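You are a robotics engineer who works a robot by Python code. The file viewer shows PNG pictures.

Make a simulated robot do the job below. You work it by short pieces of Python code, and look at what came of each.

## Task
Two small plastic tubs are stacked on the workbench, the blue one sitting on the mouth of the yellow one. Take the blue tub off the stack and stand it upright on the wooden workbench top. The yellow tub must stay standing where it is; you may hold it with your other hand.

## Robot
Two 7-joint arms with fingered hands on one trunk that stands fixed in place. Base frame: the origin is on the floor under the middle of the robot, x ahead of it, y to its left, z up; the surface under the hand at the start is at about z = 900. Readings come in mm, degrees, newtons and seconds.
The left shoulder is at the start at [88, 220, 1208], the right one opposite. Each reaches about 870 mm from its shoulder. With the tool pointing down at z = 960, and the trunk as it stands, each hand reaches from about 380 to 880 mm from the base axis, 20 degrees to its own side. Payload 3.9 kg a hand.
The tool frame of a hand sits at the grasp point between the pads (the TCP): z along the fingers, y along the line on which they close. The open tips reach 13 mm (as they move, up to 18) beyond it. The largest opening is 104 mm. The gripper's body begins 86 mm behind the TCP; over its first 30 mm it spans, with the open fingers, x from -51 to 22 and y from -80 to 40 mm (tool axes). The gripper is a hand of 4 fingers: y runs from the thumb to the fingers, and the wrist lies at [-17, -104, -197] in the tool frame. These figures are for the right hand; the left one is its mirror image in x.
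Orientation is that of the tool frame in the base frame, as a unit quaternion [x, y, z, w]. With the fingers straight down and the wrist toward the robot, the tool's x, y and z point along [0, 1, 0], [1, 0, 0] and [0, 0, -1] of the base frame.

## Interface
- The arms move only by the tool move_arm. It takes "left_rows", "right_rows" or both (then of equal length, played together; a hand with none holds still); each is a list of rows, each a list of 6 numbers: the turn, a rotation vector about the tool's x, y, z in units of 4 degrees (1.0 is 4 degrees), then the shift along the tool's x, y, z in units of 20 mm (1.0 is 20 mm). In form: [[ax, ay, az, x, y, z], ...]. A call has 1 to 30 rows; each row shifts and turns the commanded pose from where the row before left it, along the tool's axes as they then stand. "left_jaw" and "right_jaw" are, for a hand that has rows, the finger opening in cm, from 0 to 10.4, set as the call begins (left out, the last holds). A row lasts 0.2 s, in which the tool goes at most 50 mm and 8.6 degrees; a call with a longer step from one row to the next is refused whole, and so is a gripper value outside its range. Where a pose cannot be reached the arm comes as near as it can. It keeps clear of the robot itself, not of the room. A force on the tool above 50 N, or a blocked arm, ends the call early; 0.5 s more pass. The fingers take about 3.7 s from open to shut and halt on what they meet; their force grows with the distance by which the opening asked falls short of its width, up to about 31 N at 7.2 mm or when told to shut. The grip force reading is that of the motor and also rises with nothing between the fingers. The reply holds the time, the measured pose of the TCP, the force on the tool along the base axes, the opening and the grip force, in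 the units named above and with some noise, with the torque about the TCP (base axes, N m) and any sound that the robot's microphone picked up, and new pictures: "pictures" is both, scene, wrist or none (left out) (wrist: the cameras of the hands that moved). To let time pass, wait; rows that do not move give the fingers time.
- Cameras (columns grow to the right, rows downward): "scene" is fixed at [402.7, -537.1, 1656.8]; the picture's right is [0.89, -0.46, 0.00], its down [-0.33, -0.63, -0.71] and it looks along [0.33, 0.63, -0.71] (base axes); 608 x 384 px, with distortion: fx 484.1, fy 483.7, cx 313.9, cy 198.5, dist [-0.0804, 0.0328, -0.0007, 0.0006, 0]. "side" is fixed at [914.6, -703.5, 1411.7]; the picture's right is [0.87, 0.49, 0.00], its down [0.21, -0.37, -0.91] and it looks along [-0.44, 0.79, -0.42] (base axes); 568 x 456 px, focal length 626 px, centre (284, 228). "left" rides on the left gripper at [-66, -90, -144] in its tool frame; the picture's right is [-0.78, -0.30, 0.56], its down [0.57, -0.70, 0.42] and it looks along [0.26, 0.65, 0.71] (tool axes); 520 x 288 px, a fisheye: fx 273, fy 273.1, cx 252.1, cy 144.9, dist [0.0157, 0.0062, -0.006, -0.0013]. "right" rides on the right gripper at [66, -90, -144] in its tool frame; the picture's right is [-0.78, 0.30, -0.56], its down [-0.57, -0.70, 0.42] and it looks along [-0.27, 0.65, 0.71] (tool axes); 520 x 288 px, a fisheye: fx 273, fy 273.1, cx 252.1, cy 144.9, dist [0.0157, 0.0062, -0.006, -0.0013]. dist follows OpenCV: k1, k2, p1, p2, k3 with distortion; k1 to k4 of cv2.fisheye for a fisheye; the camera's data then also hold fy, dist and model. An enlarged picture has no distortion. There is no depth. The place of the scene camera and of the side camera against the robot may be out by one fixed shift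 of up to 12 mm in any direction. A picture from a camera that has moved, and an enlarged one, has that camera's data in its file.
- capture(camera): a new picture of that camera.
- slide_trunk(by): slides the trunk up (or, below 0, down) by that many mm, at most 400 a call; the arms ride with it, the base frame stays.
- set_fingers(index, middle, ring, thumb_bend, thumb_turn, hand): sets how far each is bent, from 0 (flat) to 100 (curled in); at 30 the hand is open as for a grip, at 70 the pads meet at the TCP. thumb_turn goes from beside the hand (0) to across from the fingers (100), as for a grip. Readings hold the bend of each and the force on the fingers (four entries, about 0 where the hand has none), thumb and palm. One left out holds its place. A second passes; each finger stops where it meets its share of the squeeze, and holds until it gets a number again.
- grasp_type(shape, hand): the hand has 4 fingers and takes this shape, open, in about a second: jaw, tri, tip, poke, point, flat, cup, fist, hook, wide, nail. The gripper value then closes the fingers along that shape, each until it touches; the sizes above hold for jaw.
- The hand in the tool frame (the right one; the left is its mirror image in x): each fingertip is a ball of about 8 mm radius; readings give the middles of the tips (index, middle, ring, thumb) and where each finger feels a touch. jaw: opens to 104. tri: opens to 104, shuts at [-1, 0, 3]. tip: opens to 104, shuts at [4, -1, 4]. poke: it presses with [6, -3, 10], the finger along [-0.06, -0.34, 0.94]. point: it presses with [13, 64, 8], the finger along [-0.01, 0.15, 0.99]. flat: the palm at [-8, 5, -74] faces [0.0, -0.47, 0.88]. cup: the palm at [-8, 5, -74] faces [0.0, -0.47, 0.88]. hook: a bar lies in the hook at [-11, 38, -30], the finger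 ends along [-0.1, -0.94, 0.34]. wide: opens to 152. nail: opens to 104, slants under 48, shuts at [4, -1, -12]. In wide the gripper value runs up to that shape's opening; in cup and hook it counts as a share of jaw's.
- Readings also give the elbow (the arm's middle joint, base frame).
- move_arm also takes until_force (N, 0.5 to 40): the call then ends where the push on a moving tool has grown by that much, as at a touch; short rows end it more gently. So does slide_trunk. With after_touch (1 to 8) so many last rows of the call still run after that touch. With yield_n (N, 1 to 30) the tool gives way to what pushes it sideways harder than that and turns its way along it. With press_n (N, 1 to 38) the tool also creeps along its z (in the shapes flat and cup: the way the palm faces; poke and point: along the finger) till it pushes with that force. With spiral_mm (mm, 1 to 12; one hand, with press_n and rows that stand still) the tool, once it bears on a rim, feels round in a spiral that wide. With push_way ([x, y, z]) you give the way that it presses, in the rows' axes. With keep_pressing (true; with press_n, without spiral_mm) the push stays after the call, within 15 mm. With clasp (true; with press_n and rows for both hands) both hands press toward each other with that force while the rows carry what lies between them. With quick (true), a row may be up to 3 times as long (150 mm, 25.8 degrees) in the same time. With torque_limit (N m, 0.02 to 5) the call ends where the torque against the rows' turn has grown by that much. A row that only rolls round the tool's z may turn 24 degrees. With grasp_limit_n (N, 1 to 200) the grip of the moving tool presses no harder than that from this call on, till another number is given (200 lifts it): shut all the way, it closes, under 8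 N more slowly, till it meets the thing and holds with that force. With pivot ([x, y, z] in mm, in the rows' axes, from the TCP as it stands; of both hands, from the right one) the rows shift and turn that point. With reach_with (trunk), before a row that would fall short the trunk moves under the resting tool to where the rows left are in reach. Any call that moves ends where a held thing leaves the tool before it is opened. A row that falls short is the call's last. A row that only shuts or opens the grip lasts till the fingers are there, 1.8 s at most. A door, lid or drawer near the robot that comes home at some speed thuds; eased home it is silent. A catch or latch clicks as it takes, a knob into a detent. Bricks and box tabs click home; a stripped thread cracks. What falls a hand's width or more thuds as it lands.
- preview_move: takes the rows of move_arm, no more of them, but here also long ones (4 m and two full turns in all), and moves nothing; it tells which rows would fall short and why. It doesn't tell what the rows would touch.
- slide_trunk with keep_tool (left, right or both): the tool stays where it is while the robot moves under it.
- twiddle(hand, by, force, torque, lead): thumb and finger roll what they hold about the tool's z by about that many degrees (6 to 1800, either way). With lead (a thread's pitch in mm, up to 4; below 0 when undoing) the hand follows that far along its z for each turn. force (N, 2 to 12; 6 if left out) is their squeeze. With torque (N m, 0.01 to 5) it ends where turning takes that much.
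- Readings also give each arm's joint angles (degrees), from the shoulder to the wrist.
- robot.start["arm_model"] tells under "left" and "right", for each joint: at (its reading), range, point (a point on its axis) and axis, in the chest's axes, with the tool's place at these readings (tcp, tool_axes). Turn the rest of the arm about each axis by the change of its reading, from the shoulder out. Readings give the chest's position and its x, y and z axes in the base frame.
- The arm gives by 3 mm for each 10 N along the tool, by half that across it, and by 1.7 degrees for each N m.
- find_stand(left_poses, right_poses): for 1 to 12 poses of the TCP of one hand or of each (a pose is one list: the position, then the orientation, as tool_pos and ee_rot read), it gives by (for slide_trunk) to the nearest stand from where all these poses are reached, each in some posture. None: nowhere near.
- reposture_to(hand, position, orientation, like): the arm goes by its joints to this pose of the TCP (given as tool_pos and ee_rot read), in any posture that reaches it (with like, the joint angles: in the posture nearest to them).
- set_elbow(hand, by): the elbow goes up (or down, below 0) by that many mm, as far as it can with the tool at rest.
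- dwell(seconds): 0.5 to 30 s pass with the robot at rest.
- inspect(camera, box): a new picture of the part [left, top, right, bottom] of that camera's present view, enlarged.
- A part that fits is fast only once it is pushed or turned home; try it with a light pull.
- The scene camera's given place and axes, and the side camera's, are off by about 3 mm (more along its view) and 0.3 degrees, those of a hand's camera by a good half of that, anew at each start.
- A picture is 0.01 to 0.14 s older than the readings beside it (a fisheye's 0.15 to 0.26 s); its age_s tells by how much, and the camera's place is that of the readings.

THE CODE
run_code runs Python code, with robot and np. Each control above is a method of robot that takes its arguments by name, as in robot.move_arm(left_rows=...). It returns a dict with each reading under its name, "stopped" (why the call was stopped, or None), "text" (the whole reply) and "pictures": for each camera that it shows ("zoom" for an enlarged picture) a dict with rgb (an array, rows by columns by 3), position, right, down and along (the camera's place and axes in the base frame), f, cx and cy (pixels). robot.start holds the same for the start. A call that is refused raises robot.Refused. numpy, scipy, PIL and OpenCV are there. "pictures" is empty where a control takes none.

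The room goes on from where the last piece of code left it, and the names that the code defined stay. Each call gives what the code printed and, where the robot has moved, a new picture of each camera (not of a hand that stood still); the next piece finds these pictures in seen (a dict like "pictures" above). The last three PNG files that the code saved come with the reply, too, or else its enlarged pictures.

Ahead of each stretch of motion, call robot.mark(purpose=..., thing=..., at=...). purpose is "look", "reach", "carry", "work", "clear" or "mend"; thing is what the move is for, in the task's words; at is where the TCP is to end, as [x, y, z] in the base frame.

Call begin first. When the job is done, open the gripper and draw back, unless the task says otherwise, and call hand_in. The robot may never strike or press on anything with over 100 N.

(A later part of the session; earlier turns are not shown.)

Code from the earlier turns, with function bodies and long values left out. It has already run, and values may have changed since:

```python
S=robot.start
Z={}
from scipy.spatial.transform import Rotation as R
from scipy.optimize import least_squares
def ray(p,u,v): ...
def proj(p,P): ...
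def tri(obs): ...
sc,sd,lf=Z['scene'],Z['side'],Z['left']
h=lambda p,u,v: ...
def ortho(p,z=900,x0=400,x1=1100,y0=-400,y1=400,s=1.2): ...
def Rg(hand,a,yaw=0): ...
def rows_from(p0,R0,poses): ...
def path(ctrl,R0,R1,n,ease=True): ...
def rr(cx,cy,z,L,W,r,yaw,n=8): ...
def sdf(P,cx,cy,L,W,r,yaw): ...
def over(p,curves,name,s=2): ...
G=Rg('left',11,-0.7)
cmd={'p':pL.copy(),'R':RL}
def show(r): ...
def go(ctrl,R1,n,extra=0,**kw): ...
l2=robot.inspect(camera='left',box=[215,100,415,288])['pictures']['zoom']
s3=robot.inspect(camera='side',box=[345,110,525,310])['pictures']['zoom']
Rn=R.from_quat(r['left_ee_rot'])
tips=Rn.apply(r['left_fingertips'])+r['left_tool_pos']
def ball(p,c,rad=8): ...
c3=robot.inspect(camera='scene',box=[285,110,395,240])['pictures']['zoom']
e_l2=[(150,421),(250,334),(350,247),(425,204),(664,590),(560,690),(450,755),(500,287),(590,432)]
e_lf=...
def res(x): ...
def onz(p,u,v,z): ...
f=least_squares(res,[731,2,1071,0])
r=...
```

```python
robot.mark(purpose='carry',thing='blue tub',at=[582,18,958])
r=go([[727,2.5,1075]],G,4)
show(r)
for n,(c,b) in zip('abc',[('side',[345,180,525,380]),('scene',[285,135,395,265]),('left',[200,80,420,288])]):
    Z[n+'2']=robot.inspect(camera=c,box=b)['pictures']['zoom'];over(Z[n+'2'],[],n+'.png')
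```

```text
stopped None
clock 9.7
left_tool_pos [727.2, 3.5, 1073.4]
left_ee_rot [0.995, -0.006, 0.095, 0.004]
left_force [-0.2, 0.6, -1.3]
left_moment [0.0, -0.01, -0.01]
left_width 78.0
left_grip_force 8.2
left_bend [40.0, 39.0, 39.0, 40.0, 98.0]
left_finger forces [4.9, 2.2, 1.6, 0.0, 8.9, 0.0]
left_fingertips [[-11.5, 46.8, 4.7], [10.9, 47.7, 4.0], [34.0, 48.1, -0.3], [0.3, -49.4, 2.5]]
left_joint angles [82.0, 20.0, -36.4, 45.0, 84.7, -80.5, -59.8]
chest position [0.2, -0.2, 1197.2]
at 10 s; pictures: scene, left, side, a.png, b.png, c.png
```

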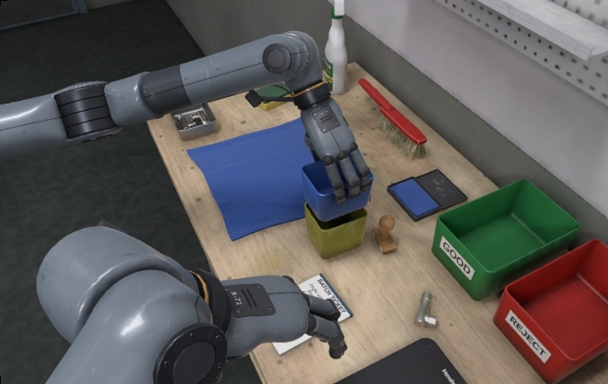

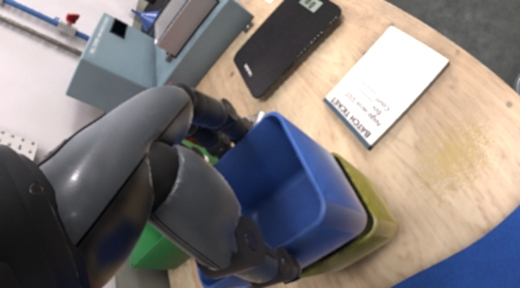

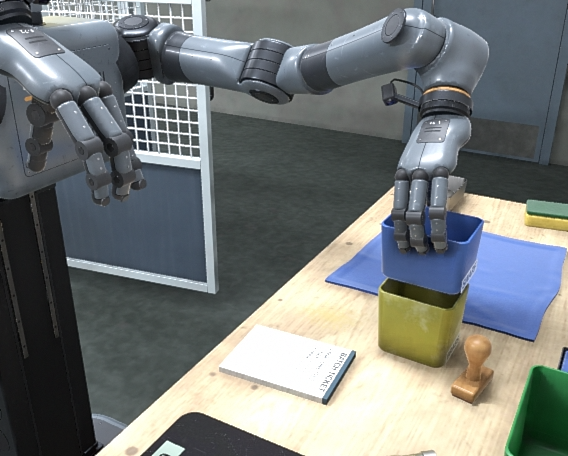

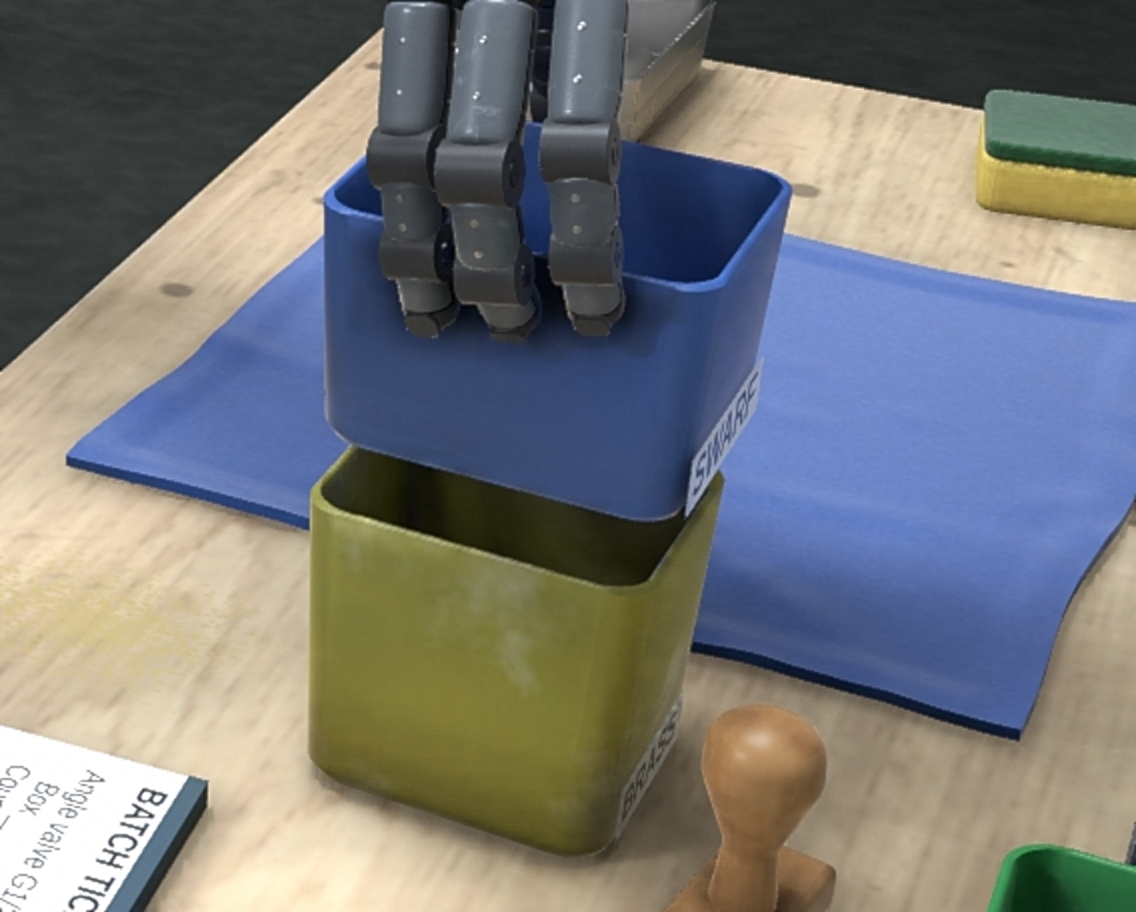

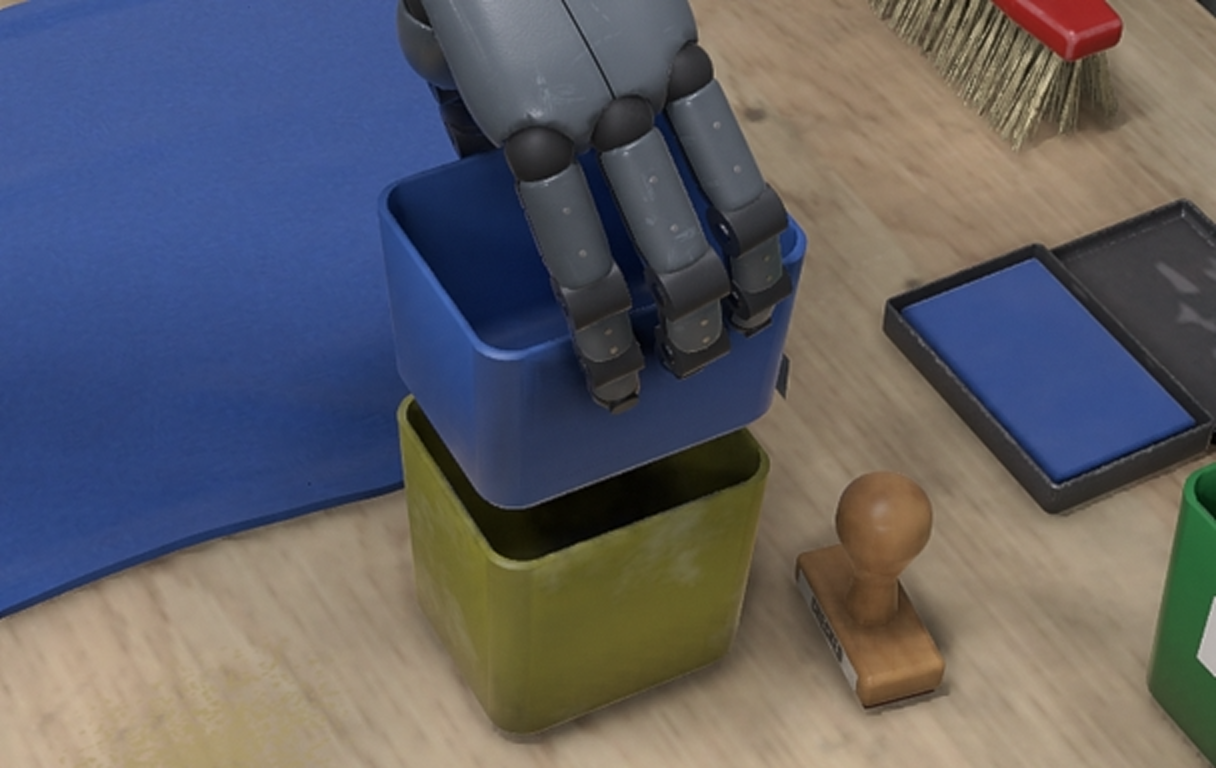

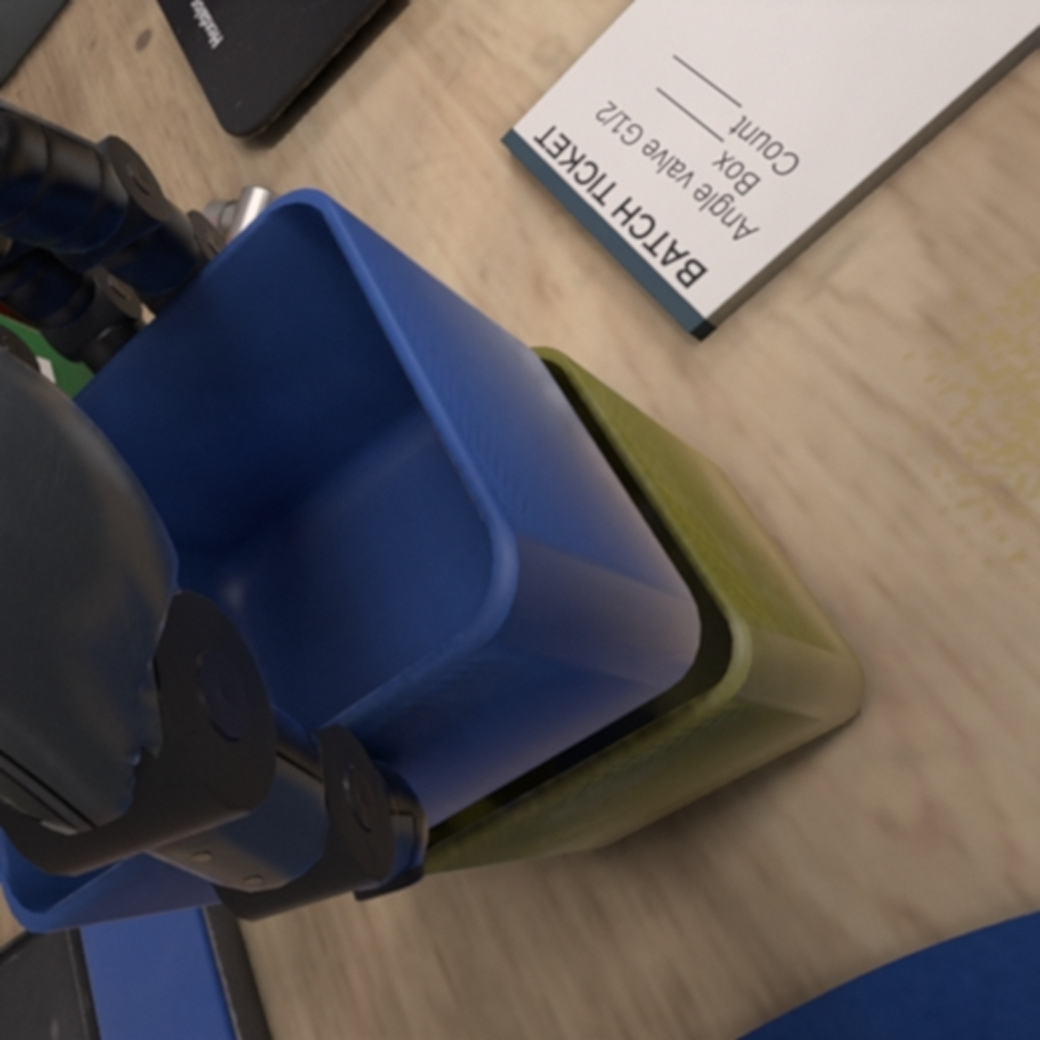

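```python
ctrl=[[690,6,1092],[575,18,1096],[572,18,1092],[582,18,1065],[582,18,974]]
pts=np.array([p for p,_ in path([cmd['p']]+ctrl,G,G,200)])
clr=np.hypot(np.maximum(680-(pts[:,0]+60),0),np.maximum(pts[:,2]-1058,0));print('min clearance',clr.min())
assert clr.min()>15
r=go(ctrl,G,16)
show(r)
for n,(c,b) in zip('abc',[('side',[230,190,490,390]),('right',[0,0,150,150]),('left',[200,60,470,288])]):
    Z[n+'3']=robot.inspect(camera=c,box=b)['pictures']['zoom'];over(Z[n+'3'],[rr(588,18,900,96,74,10,-0.7)],n+'.png')
```

```text
min clearance 17.005242624905804
stopped stopped in row 13 (left hand): the held thing left the tool; the commanded pose is now the measured one
clock 12.5
left_tool_pos [581.0, 18.5, 1026.5]
left_ee_rot [0.995, -0.006, 0.096, 0.004]
left_force [0.2, 0.6, -0.4]
left_moment [-0.01, 0.03, 0.02]
left_width 59.9
left_grip_force 0.0
left_bend [48.0, 46.0, 42.0, 47.0, 100.0]
left_finger forces [0.0, 0.0, 0.0, 0.0, 0.0, 0.0]
left_fingertips [[-9.4, 36.5, 3.9], [10.9, 39.1, 4.0], [33.0, 44.6, 0.0], [-0.2, -37.2, 2.6]]
left_joint angles [54.1, 40.1, -36.3, 103.8, 81.0, -77.7, -33.6]
chest position [0.3, 0.1, 1196.9]
at 14 s; pictures: scene, left, side, a.png, b.png, c.png
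```

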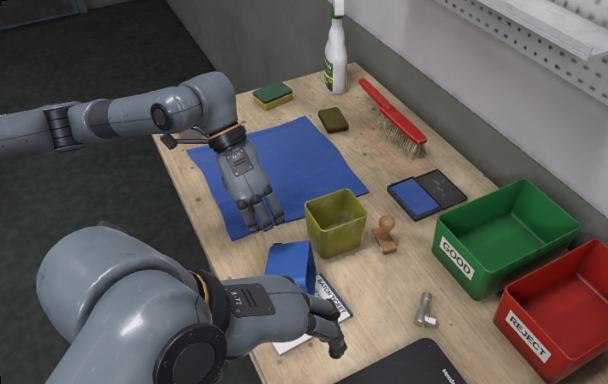

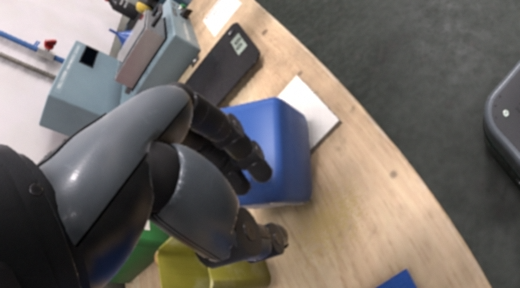

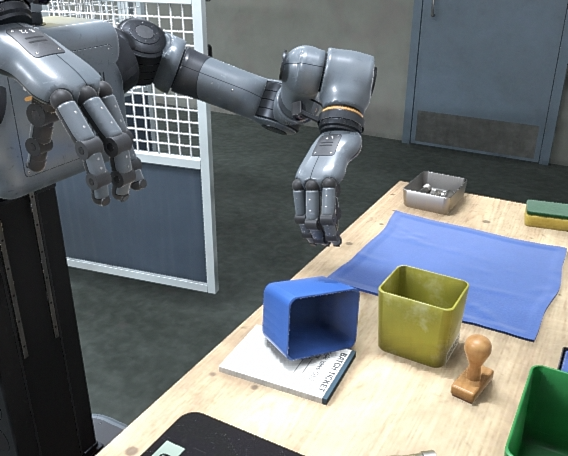

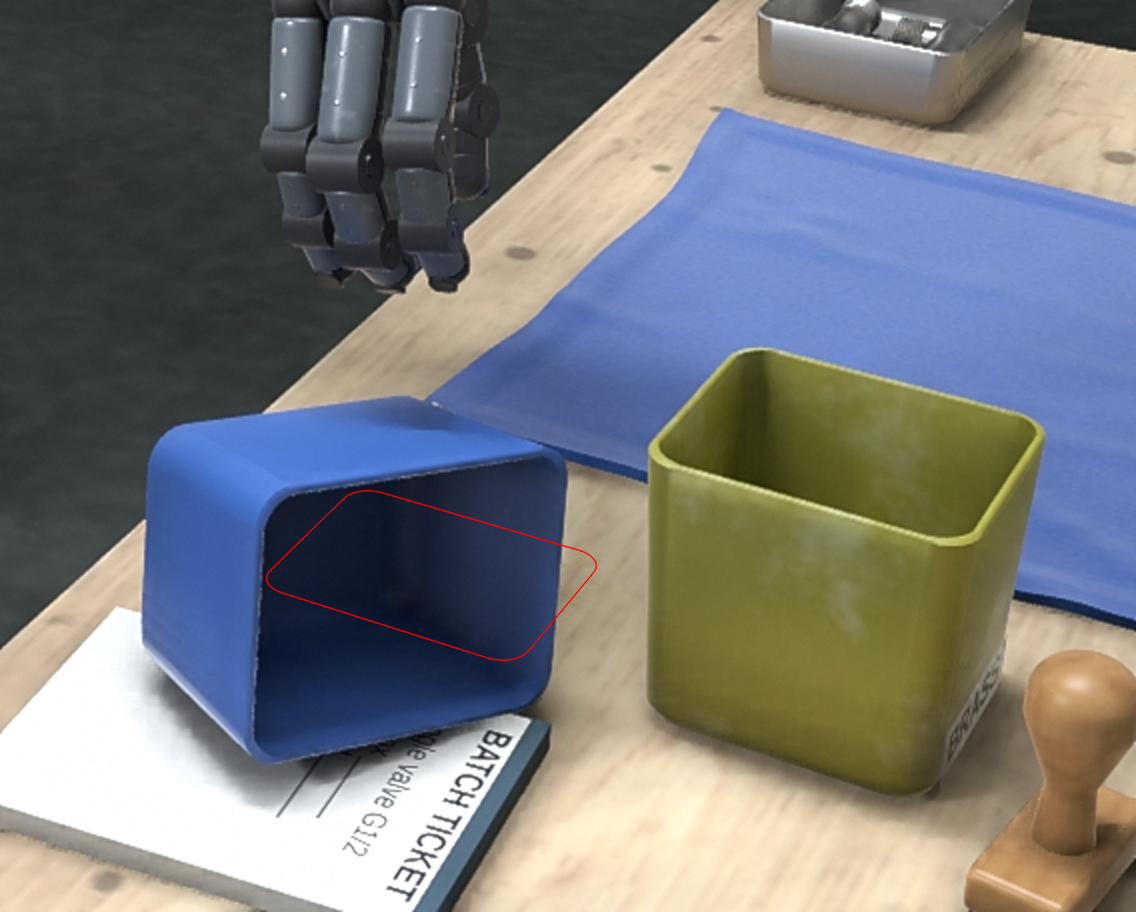

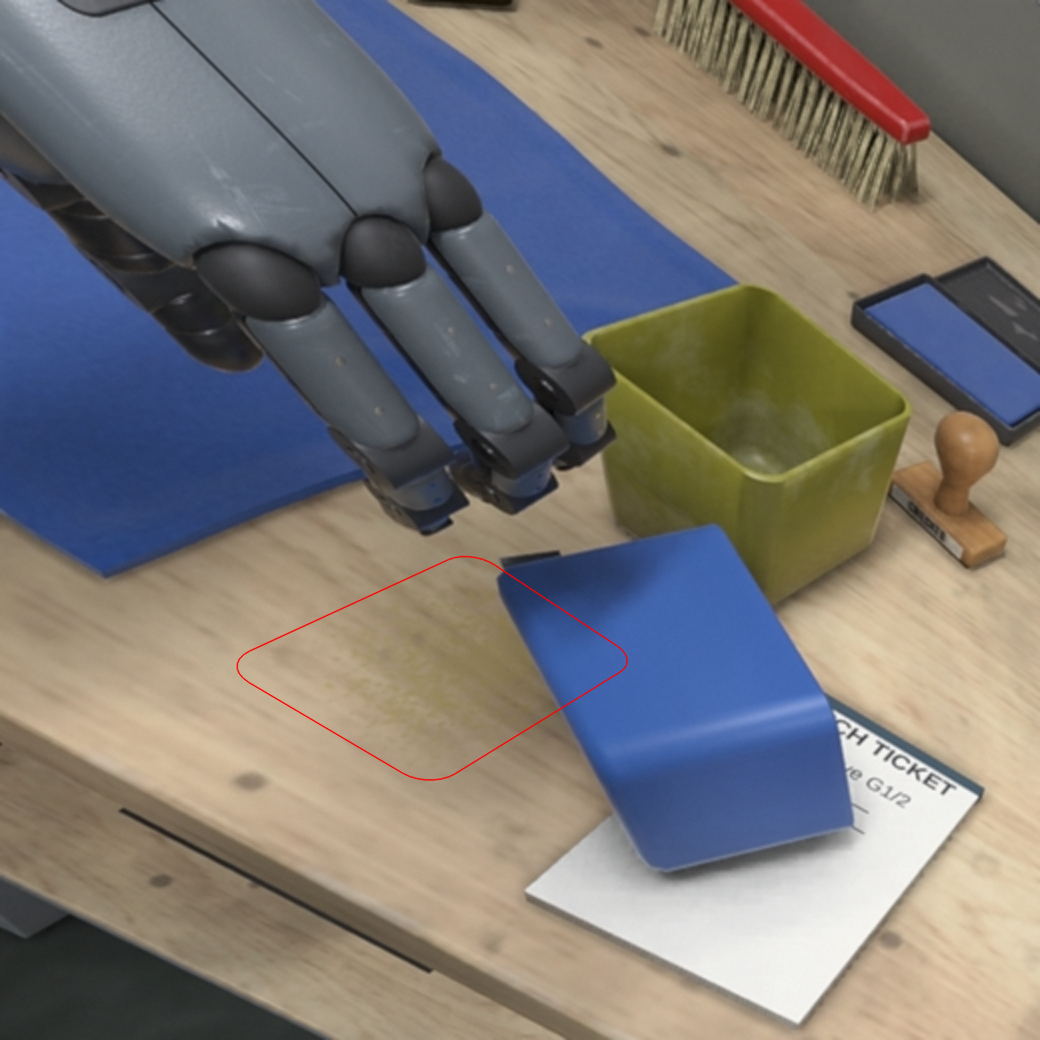

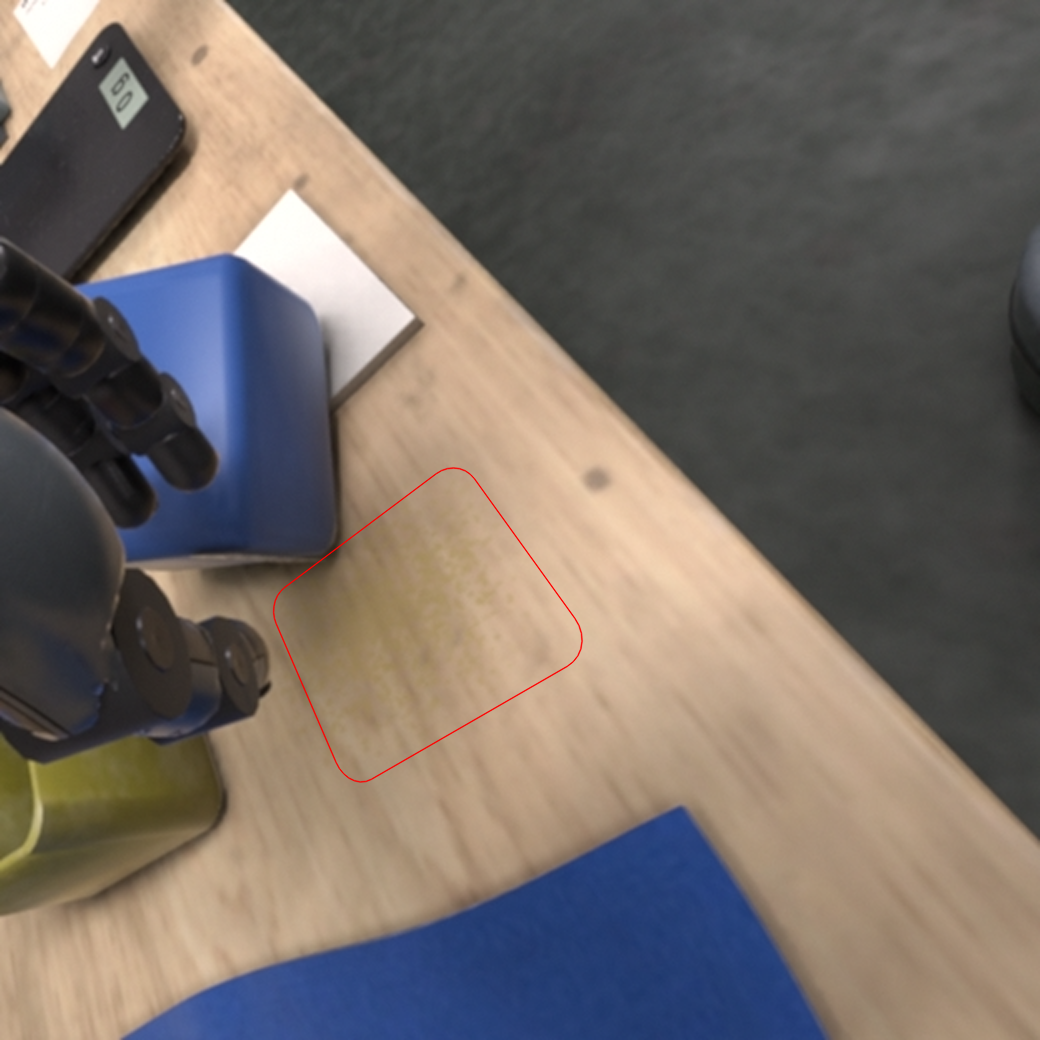

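```python
print(r['text'])
for n,(c,b) in zip('abc',[('side',[245,260,375,375]),('right',[55,50,140,140]),('scene',[250,225,340,305])]):
    Z[n+'4']=robot.inspect(camera=c,box=b)['pictures']['zoom'];over(Z[n+'4'],[],n+'.png')
```

```text
clock: 12.5
left_tool_pos: [581.0, 18.5, 1026.5]
left_ee_rot: [0.995, -0.006, 0.096, 0.004]
left_force: [0.2, 0.6, -0.4]
left_moment: [-0.01, 0.03, 0.02]
left_width: 59.9
left_grip_force: 0.0
left_shape: wide
left_bend: [48.0, 46.0, 42.0, 47.0, 100.0]
left_finger forces: [0.0, 0.0, 0.0, 0.0, 0.0, 0.0]
left_fingertips: [[-9.4, 36.5, 3.9], [10.9, 39.1, 4.0], [33.0, 44.6, 0.0], [-0.2, -37.2, 2.6]]
left_joint angles: [54.1, 40.1, -36.3, 103.8, 81.0, -77.7, -33.6]
left_elbow: [321.4, 353.7, 1101.6]
right_tool_pos: [474.5, -307.5, 1202.3]
right_ee_rot: [0.707, 0.707, 0.0, 0.0]
right_force: [0.2, -0.4, -0.7]
right_moment: [0.03, -0.01, 0.0]
right_width: 103.6
right_grip_force: 0.0
right_shape: jaw
right_bend: [30.0, 30.0, 30.0, 30.0, 98.0]
right_finger forces: [0.1, 0.0, 0.1, 0.0, 0.0, 0.0]
right_fingertips: [[13.1, 59.1, 2.8], [-10.7, 59.5, 3.3], [-35.1, 58.1, -0.1], [0.3, -59.4, 0.9]]
right_joint angles: [9.6, 102.9, 19.5, 109.1, -83.4, 78.7, -153.8]
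right_elbow: [100.9, -500.3, 1273.9]
left joints allow a turn about the tool's z of: [150.0, -120.0]
trunk travel left (down, up): [-651.0, 289.0]
chest position: [0.3, 0.1, 1196.9]
chest axes: [[1.0, 0.0, -0.0004], [0.0, 1.0, -0.0001], [0.0004, 0.0001, 1.0]]
stopped in row 13 (left hand): the held thing left the tool; the commanded pose is now the measured one
at 14 s; pictures: a.png, b.png, c.png
```

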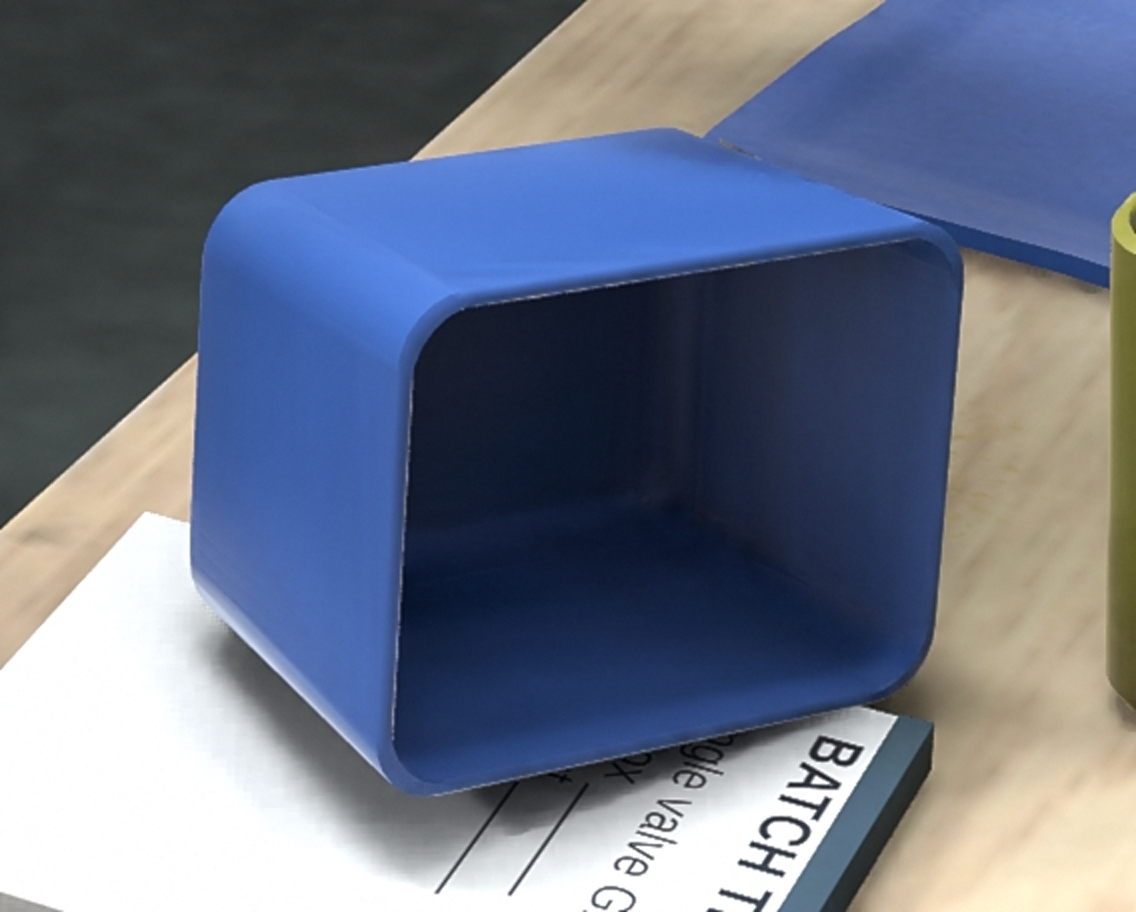

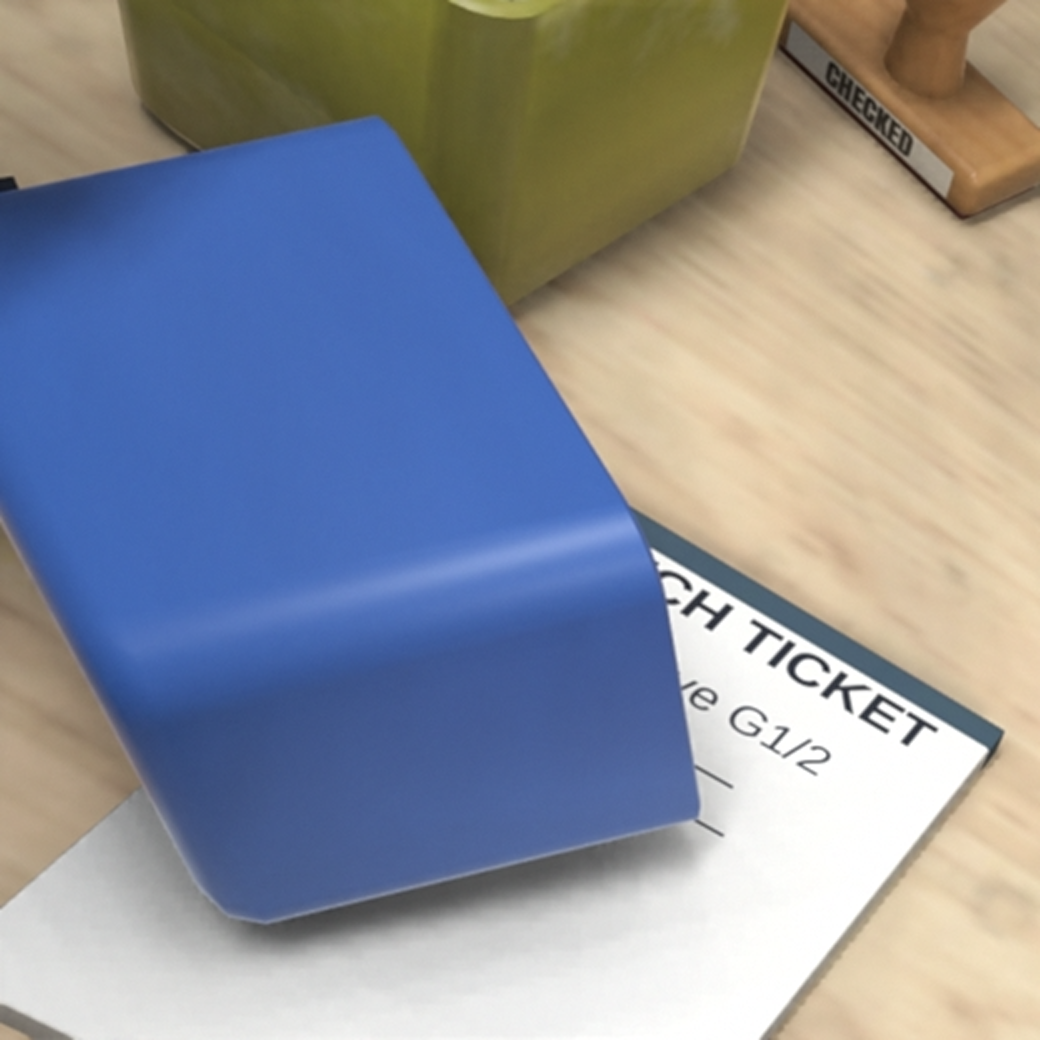

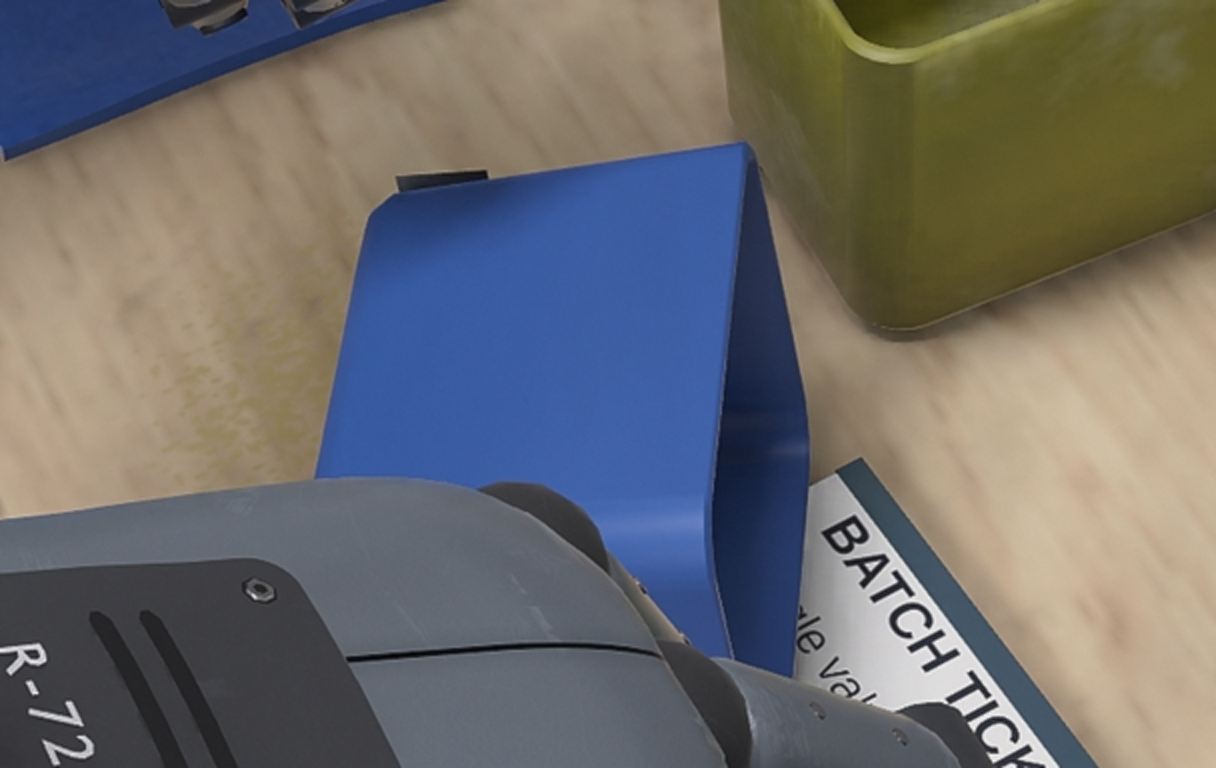

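```python
OFF=np.array([4,-1,-2.4])
def fx(p): q=dict(p);q['position']=np.array(p['position'])+OFF;return q
sd4,rt4,sc4,rt3,lf3=fx(Z['a4']),Z['b4'],fx(Z['c4']),Z['b3'],Z['c3']
def tubpts(H=73,Lb=97,Wb=74):
    return [rr(0,0,H,107,83.5,10,0),rr(0,0,3,Lb,Wb,9,0),rr(0,0,0,Lb-5,Wb-5,7,0)]
sil=[(sd4,[(203,250),(191,560),(220,205),(270,180),(450,157),(660,128),(820,180),(940,228),(963,265),(950,450),(933,650),(890,697),(650,750),(430,796),(390,780),(290,688)]),
(rt3,[(497,580),(600,546),(715,524),(770,600),(831,700),(853,822),(760,850),(665,871),(645,860),(570,722)]),
(sc4,[(368,217),(318,470),(560,168),(746,143),(782,280),(809,440),(797,660)]),
(lf3,[(90,283),(228,254),(310,305),(328,400),(337,535),(322,556)])]
rimin=[(sd4,[(400,360),(392,550),(380,750),(460,294),(700,258)])]
def pose(x): return R.from_rotvec(x[3:6]),x[:3]
def res(x):
    Q,t=pose(x);cs=[Q.apply(c)+t for c in tubpts(*x[6:9])];P=np.vstack(cs);out=[]
    for p,pts in sil:
        uv=proj(p,P).astype(np.float64);from scipy.spatial import ConvexHull
        eq=ConvexHull(uv).equations;sc_=np.linalg.norm(t-p['position'])/p['f']
        for u,v in pts:
            _,a,b=h(p,u,v);out.append((eq[:,:2]@[a,b]+eq[:,2]).max()*sc_)
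    for p,pts in rimin:
        eq=ConvexHull(proj(p,cs[0])).equations;sc_=np.linalg.norm(t-p['position'])/p['f']
        for u,v in pts:
            _,a,b=h(p,u,v);out.append((eq[:,:2]@[a,b]+eq[:,2]).max()*sc_)
    return np.r_[out,(x[6:9]-[73,97,74])*.3]
m=np.array([.8,-.6,0]);l=np.array([.6,.8,0]);Q0=R.from_matrix(np.stack([l,np.cross(m,l),m],1))
f=least_squares(res,np.r_[570,-40,945,Q0.as_rotvec(),73,97,74],x_scale=[1,1,1,.02,.02,.02,1,1,1])
Qt,tt=pose(f.x);dims=f.x[6:9];print(f.x.round(2),f.fun.round(1));print('axes (rows l,w,m)\n',Qt.as_matrix().T.round(3));print('centre',Qt.apply([0,0,dims[0]/2])+tt)
cs=[Qt.apply(c)+tt for c in tubpts(*dims)]
for c in cs[:2]: print(c[[4,12,20,28]].round(0),c[:,2].min())
over(sd4,cs,'a.png');over(rt3,cs,'b.png');over(lf3,cs,'c.png')
```

```text
[ 5.7023e+02 -5.1120e+01  9.4672e+02  1.2100e+00  8.1000e-01  7.4000e-01
  7.4440e+01  1.0137e+02  7.7150e+01] [-0.1 -0.3 -0.4  0.2 -0.1  0.1  1.   1.2  0.6  0.4  0.4 -0.6 -0.3 -0.2
  0.2  0.3  0.6  0.2  1.2  0.3  0.8 -0.8  1.3 -0.2 -0.8  0.7 -2.2 -3.1
 -1.4 -0.7  0.4  0.3  1.7 -0.4 -0.6  0.6  2.4  2.5  1.   1.2  0.7  1.
  1.3  1.2  0.4  1.3  0.9]
axes (rows l,w,m)
 [[ 0.52   0.842 -0.142]
 [-0.058  0.201  0.978]
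 [ 0.852 -0.5    0.153]]
centre [601.95010387 -69.74119311 952.41549297]
[[ 657.  -39.  990.]
 [ 605. -124. 1003.]
 [ 610. -138.  926.]
 [ 663.  -53.  914.]] 911.0173656133443
[[ 595.   -5.  976.]
 [ 545.  -87.  989.]
 [ 550. -100.  918.]
 [ 600.  -19.  906.]] 903.458021272094
at 14 s; pictures: a.png, b.png, c.png
```

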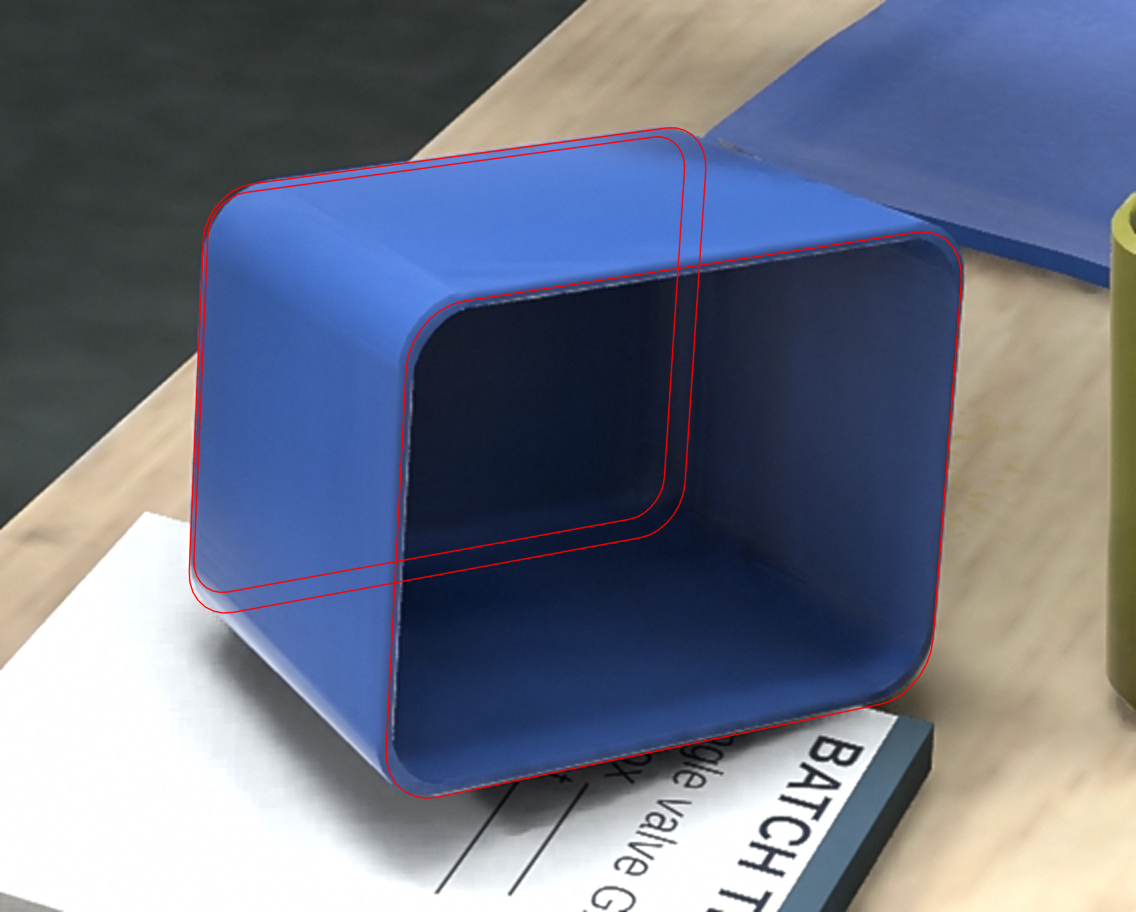

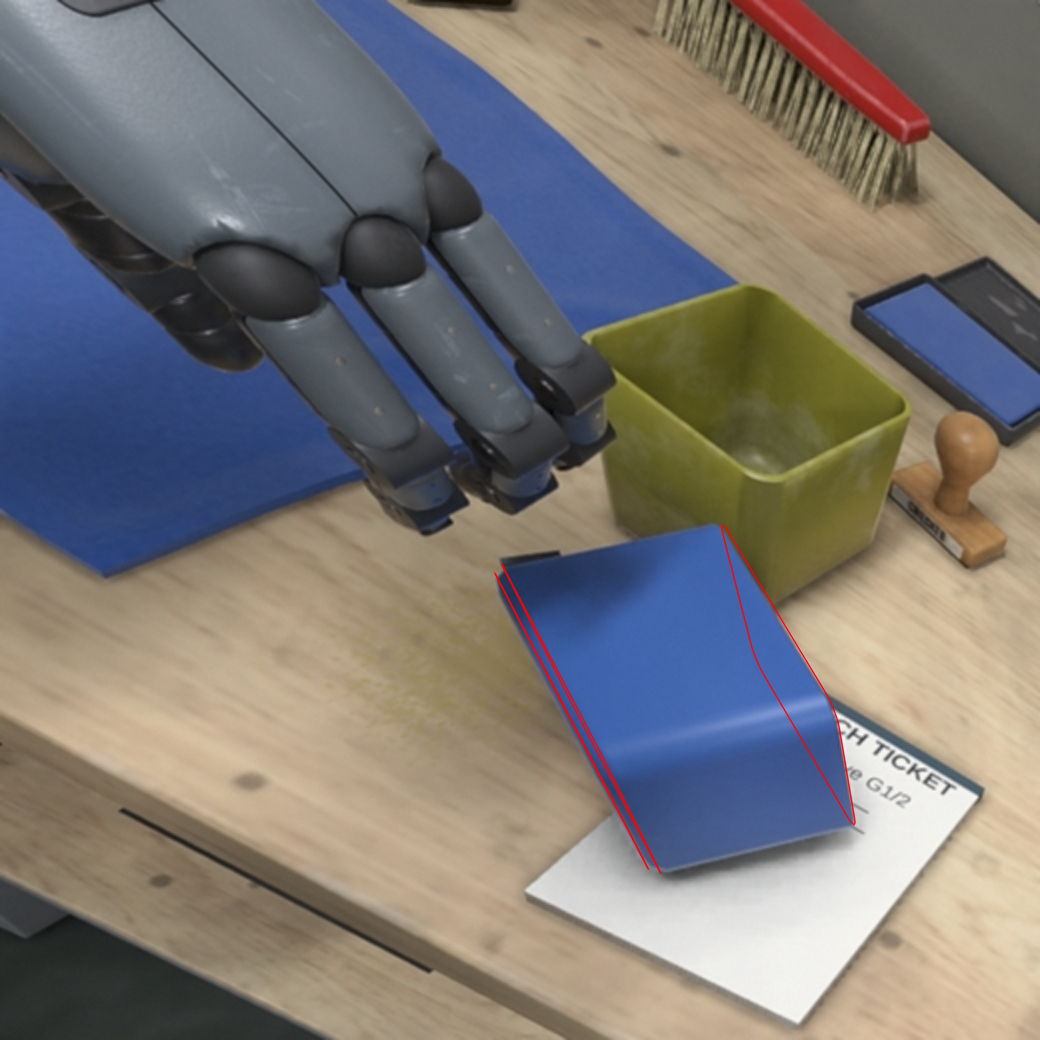

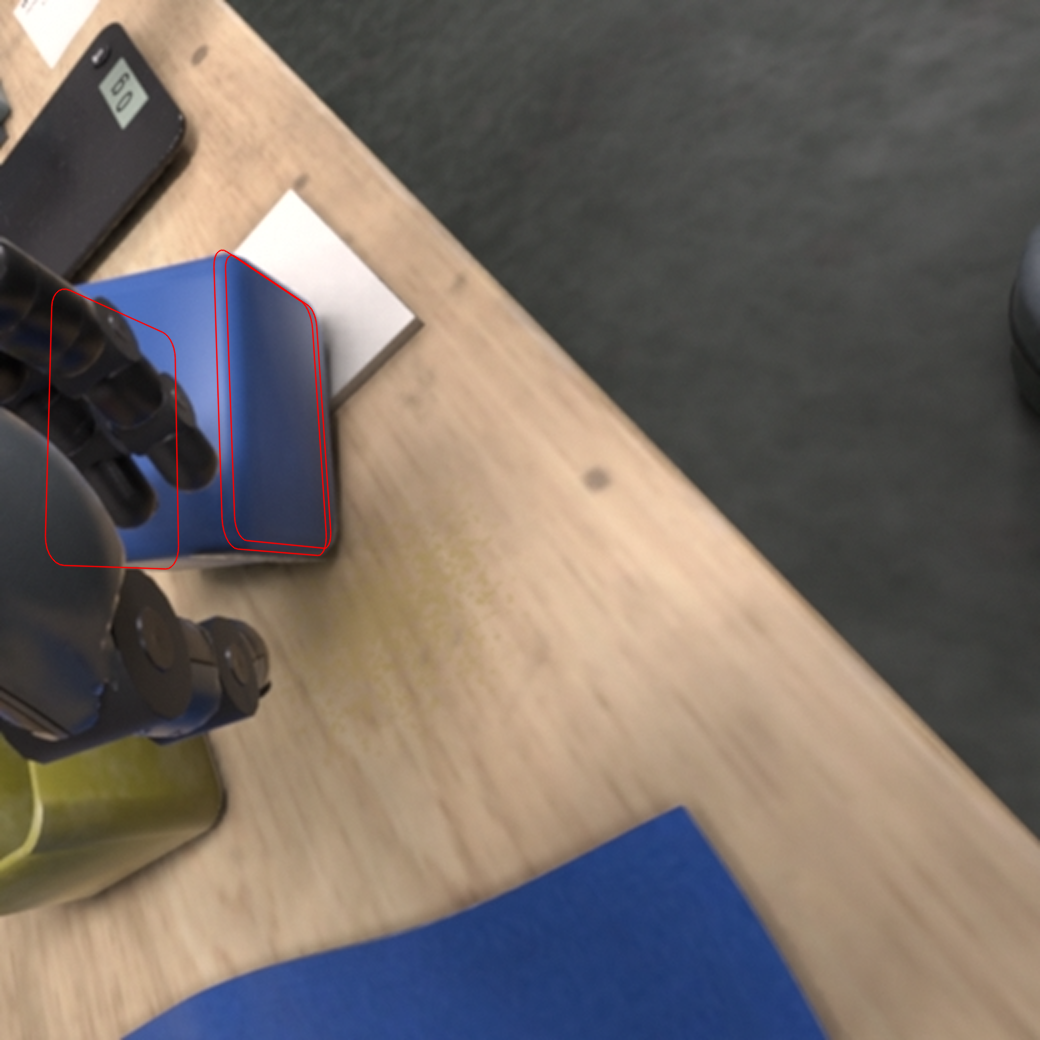

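```python
lv,wv,mv=Qt.as_matrix().T; H=dims[0]
pR=np.array(r['right_tool_pos']);RR=R.from_quat(r['right_ee_rot'])
def grasp_local(psi,lo,d):
    tp=np.radians(2.5);wl=np.array([0,np.cos(tp),-np.sin(tp)]);ml=np.array([0,np.sin(tp),np.cos(tp)]);ll=np.array([1.,0,0])
    a=np.radians(psi);y=-wl;z=-np.cos(a)*ml+np.sin(a)*ll
    return np.array([lo,83.5/2-1.5,H])-d*ml,R.from_matrix(np.stack([np.cross(y,z),y,z],1))
AM=S['arm_model']
def fk(hand,q,chest=np.array([0.2,0,1197.2])):
    m_=AM[hand];T=np.eye(4);pts=[]
    for i in range(7):
        ax=np.array(m_['axis'][i]);p=np.array(m_['point'][i]);pts.append((T@np.r_[p,1])[:3]+chest)
        Rm=R.from_rotvec(ax/np.linalg.norm(ax)*np.radians(q[i]-m_['at'][i])).as_matrix();A=np.eye(4);A[:3,:3]=Rm;A[:3,3]=p-Rm@p;T=T@A
    return (T@np.r_[m_['tcp'],1])[:3]+chest,R.from_matrix(T[:3,:3]@np.array(m_['tool_axes']).T),np.array(pts)
print(fk('left',r['left_joint angles'])[0])
def ik(hand,p,Q,q0):
    rg=np.array(AM[hand]['range'])
    def e(q):
        a,b,_=fk(hand,q);return np.r_[a-p,(b*Q.inv()).as_rotvec(degrees=True)*3,(q-q0)*.02]
    s=least_squares(e,np.clip(q0,rg[:,0]+1.1,rg[:,1]-1.1),bounds=(rg[:,0]+1,rg[:,1]-1));return s.x,np.linalg.norm(s.fun[:6])
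for psi,lo in [(15,15),(22,18),(30,20),(36,24)]:
    pl,Gl=grasp_local(psi,lo,18);pg=Qt.apply(pl)+tt;Gg=Qt*Gl
    pre=pg-Gg.apply([0,0,60])
    Qf=R.from_euler('z',90,degrees=True);pf=Qf.apply(pl)+[588,18,900];Gf=Qf*Gl
    poses=path([pR,pre],RR,Gg,14,False)+[(pg,Gg),(pg+[0,0,35],Gg)]+path([pg+[0,0,35],pf+[0,0,30]],Gg,Gf,10,False)+[(pf,Gf)]
    print(psi,pg.round(),pf.round(),np.degrees((RR.inv()*Gg).magnitude()),np.degrees((Gf.inv()*Gg).magnitude()))
    print(robot.preview_move(right_rows=rows_from(pR,RR,poses))['text'][:330])
    q=np.array(r['right_joint angles'])
    for i,(p,Q) in enumerate(poses):
        q,e=ik('right',p,Q,q)
        if i in(6,13,14,20,26):print('  ',i,q.round(),round(e,1),fk('right',q)[2][3].round())
```

```text
[ 579.78068993   19.4578994  1026.89874156]
15 [624. -59. 992.] [549.  33. 956.] 89.80189942587745 88.48488733373608
right hand would fall short: row 12, 13, 14, 15, 16 (row 12: joint 4 at its end (1 is at the shoulder); short by 9.0 mm and 2.0 degrees; another posture of the arm reaches the last pose; with reach_with the robot looks for a place from which the rows are in reach)
right fingertips at the last pose, as now bent (base frame): [[60
   6 [ -65.  146.   62.   72.  -50.   75. -140.] 22.6 [ 240. -397. 1340.]
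   13 [ -65.  146.   44.   87.  -15.   48. -121.] 157.8 [ 239. -403. 1333.]
   14 [ -65.  146.   45.   93.  -16.   46. -118.] 148.3 [ 239. -403. 1333.]
   20 [ -65.  146.   57.   99.  -51.   34. -119.] 100.9 [ 240. -399. 1338.]
   26 [ -65.  146.   65.  115. -116.   25.  -85.] 102.2 [ 240. -397. 1341.]
22 [625. -56. 991.] [549.  36. 956.] 92.11064855335876 88.48488733373608
right hand would fall short: row 13, 14, 15 (row 13: joint 4 at its end (1 is at the shoulder); short by 13.0 mm and 3.0 degrees; another posture of the arm reaches the last pose; with reach_with the robot looks for a place from which the rows are in reach)
right fingertips at the last pose, as now bent (base frame): [[608.0, 48
   6 [ -65.  146.   62.   72.  -49.   74. -138.] 15.3 [ 240. -398. 1340.]
   13 [ -65.  146.   43.   88.  -12.   46. -119.] 142.5 [ 239. -404. 1332.]
   14 [ -65.  146.   44.   94.  -13.   43. -116.] 137.9 [ 239. -403. 1333.]
   20 [ -65.  146.   56.   99.  -47.   30. -119.] 92.8 [ 240. -400. 1337.]
   26 [ -65.  146.   64.  115. -118.   21.  -79.] 98.1 [ 240. -397. 1340.]
30 [626. -55. 991.] [549.  38. 956.] 95.18790332557376 88.4848873337361
every row is in reach
right fingertips at the last pose, as now bent (base frame): [[608.0, 49.0, 962.0], [609.0, 30.0, 949.0], [608.0, 7.0, 941.0], [489.0, 38.0, 952.0]]
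   6 [ -65.  146.   61.   72.  -48.   74. -136.] 6.3 [ 240. -398. 1339.]
   13 [ -65.  146.   42.   89.   -9.   44. -116.] 124.0 [ 239. -404. 1332.]
   14 [ -65.  146.   44.   96.  -10.   39. -113.] 125.4 [ 239. -404. 1332.]
   20 [ -65.  146.   53.  101.  -41.   25. -119.] 83.4 [ 240. -400. 1336.]
   26 [ -65.  146.   63.  115. -124.   18.  -70.] 94.2 [ 240. -397. 1340.]
36 [629. -51. 991.] [549.  42. 956.] 97.77630461044443 88.48488733373608
every row is in reach
right fingertips at the last pose, as now bent (base frame): [[607.0, 53.0, 963.0], [609.0, 35.0, 949.0], [609.0, 13.0, 938.0], [489.0, 42.0, 952.0]]
   6 [ -65.  146.   60.   72.  -47.   74. -134.] 0.0 [ 240. -398. 1339.]
   13 [ -65.  146.   41.   90.   -7.   42. -115.] 111.6 [ 239. -404. 1332.]
   14 [ -65.  146.   43.   97.   -8.   36. -112.] 117.9 [ 239. -404. 1332.]
   20 [ -65.  146.   51.  102.  -36.   21. -121.] 78.7 [ 240. -401. 1335.]
   26 [ -65.  146.   62.  116. -131.   16.  -59.] 94.3 [ 240. -398. 1340.]
at 14 s; pictures: scene, left, side
```

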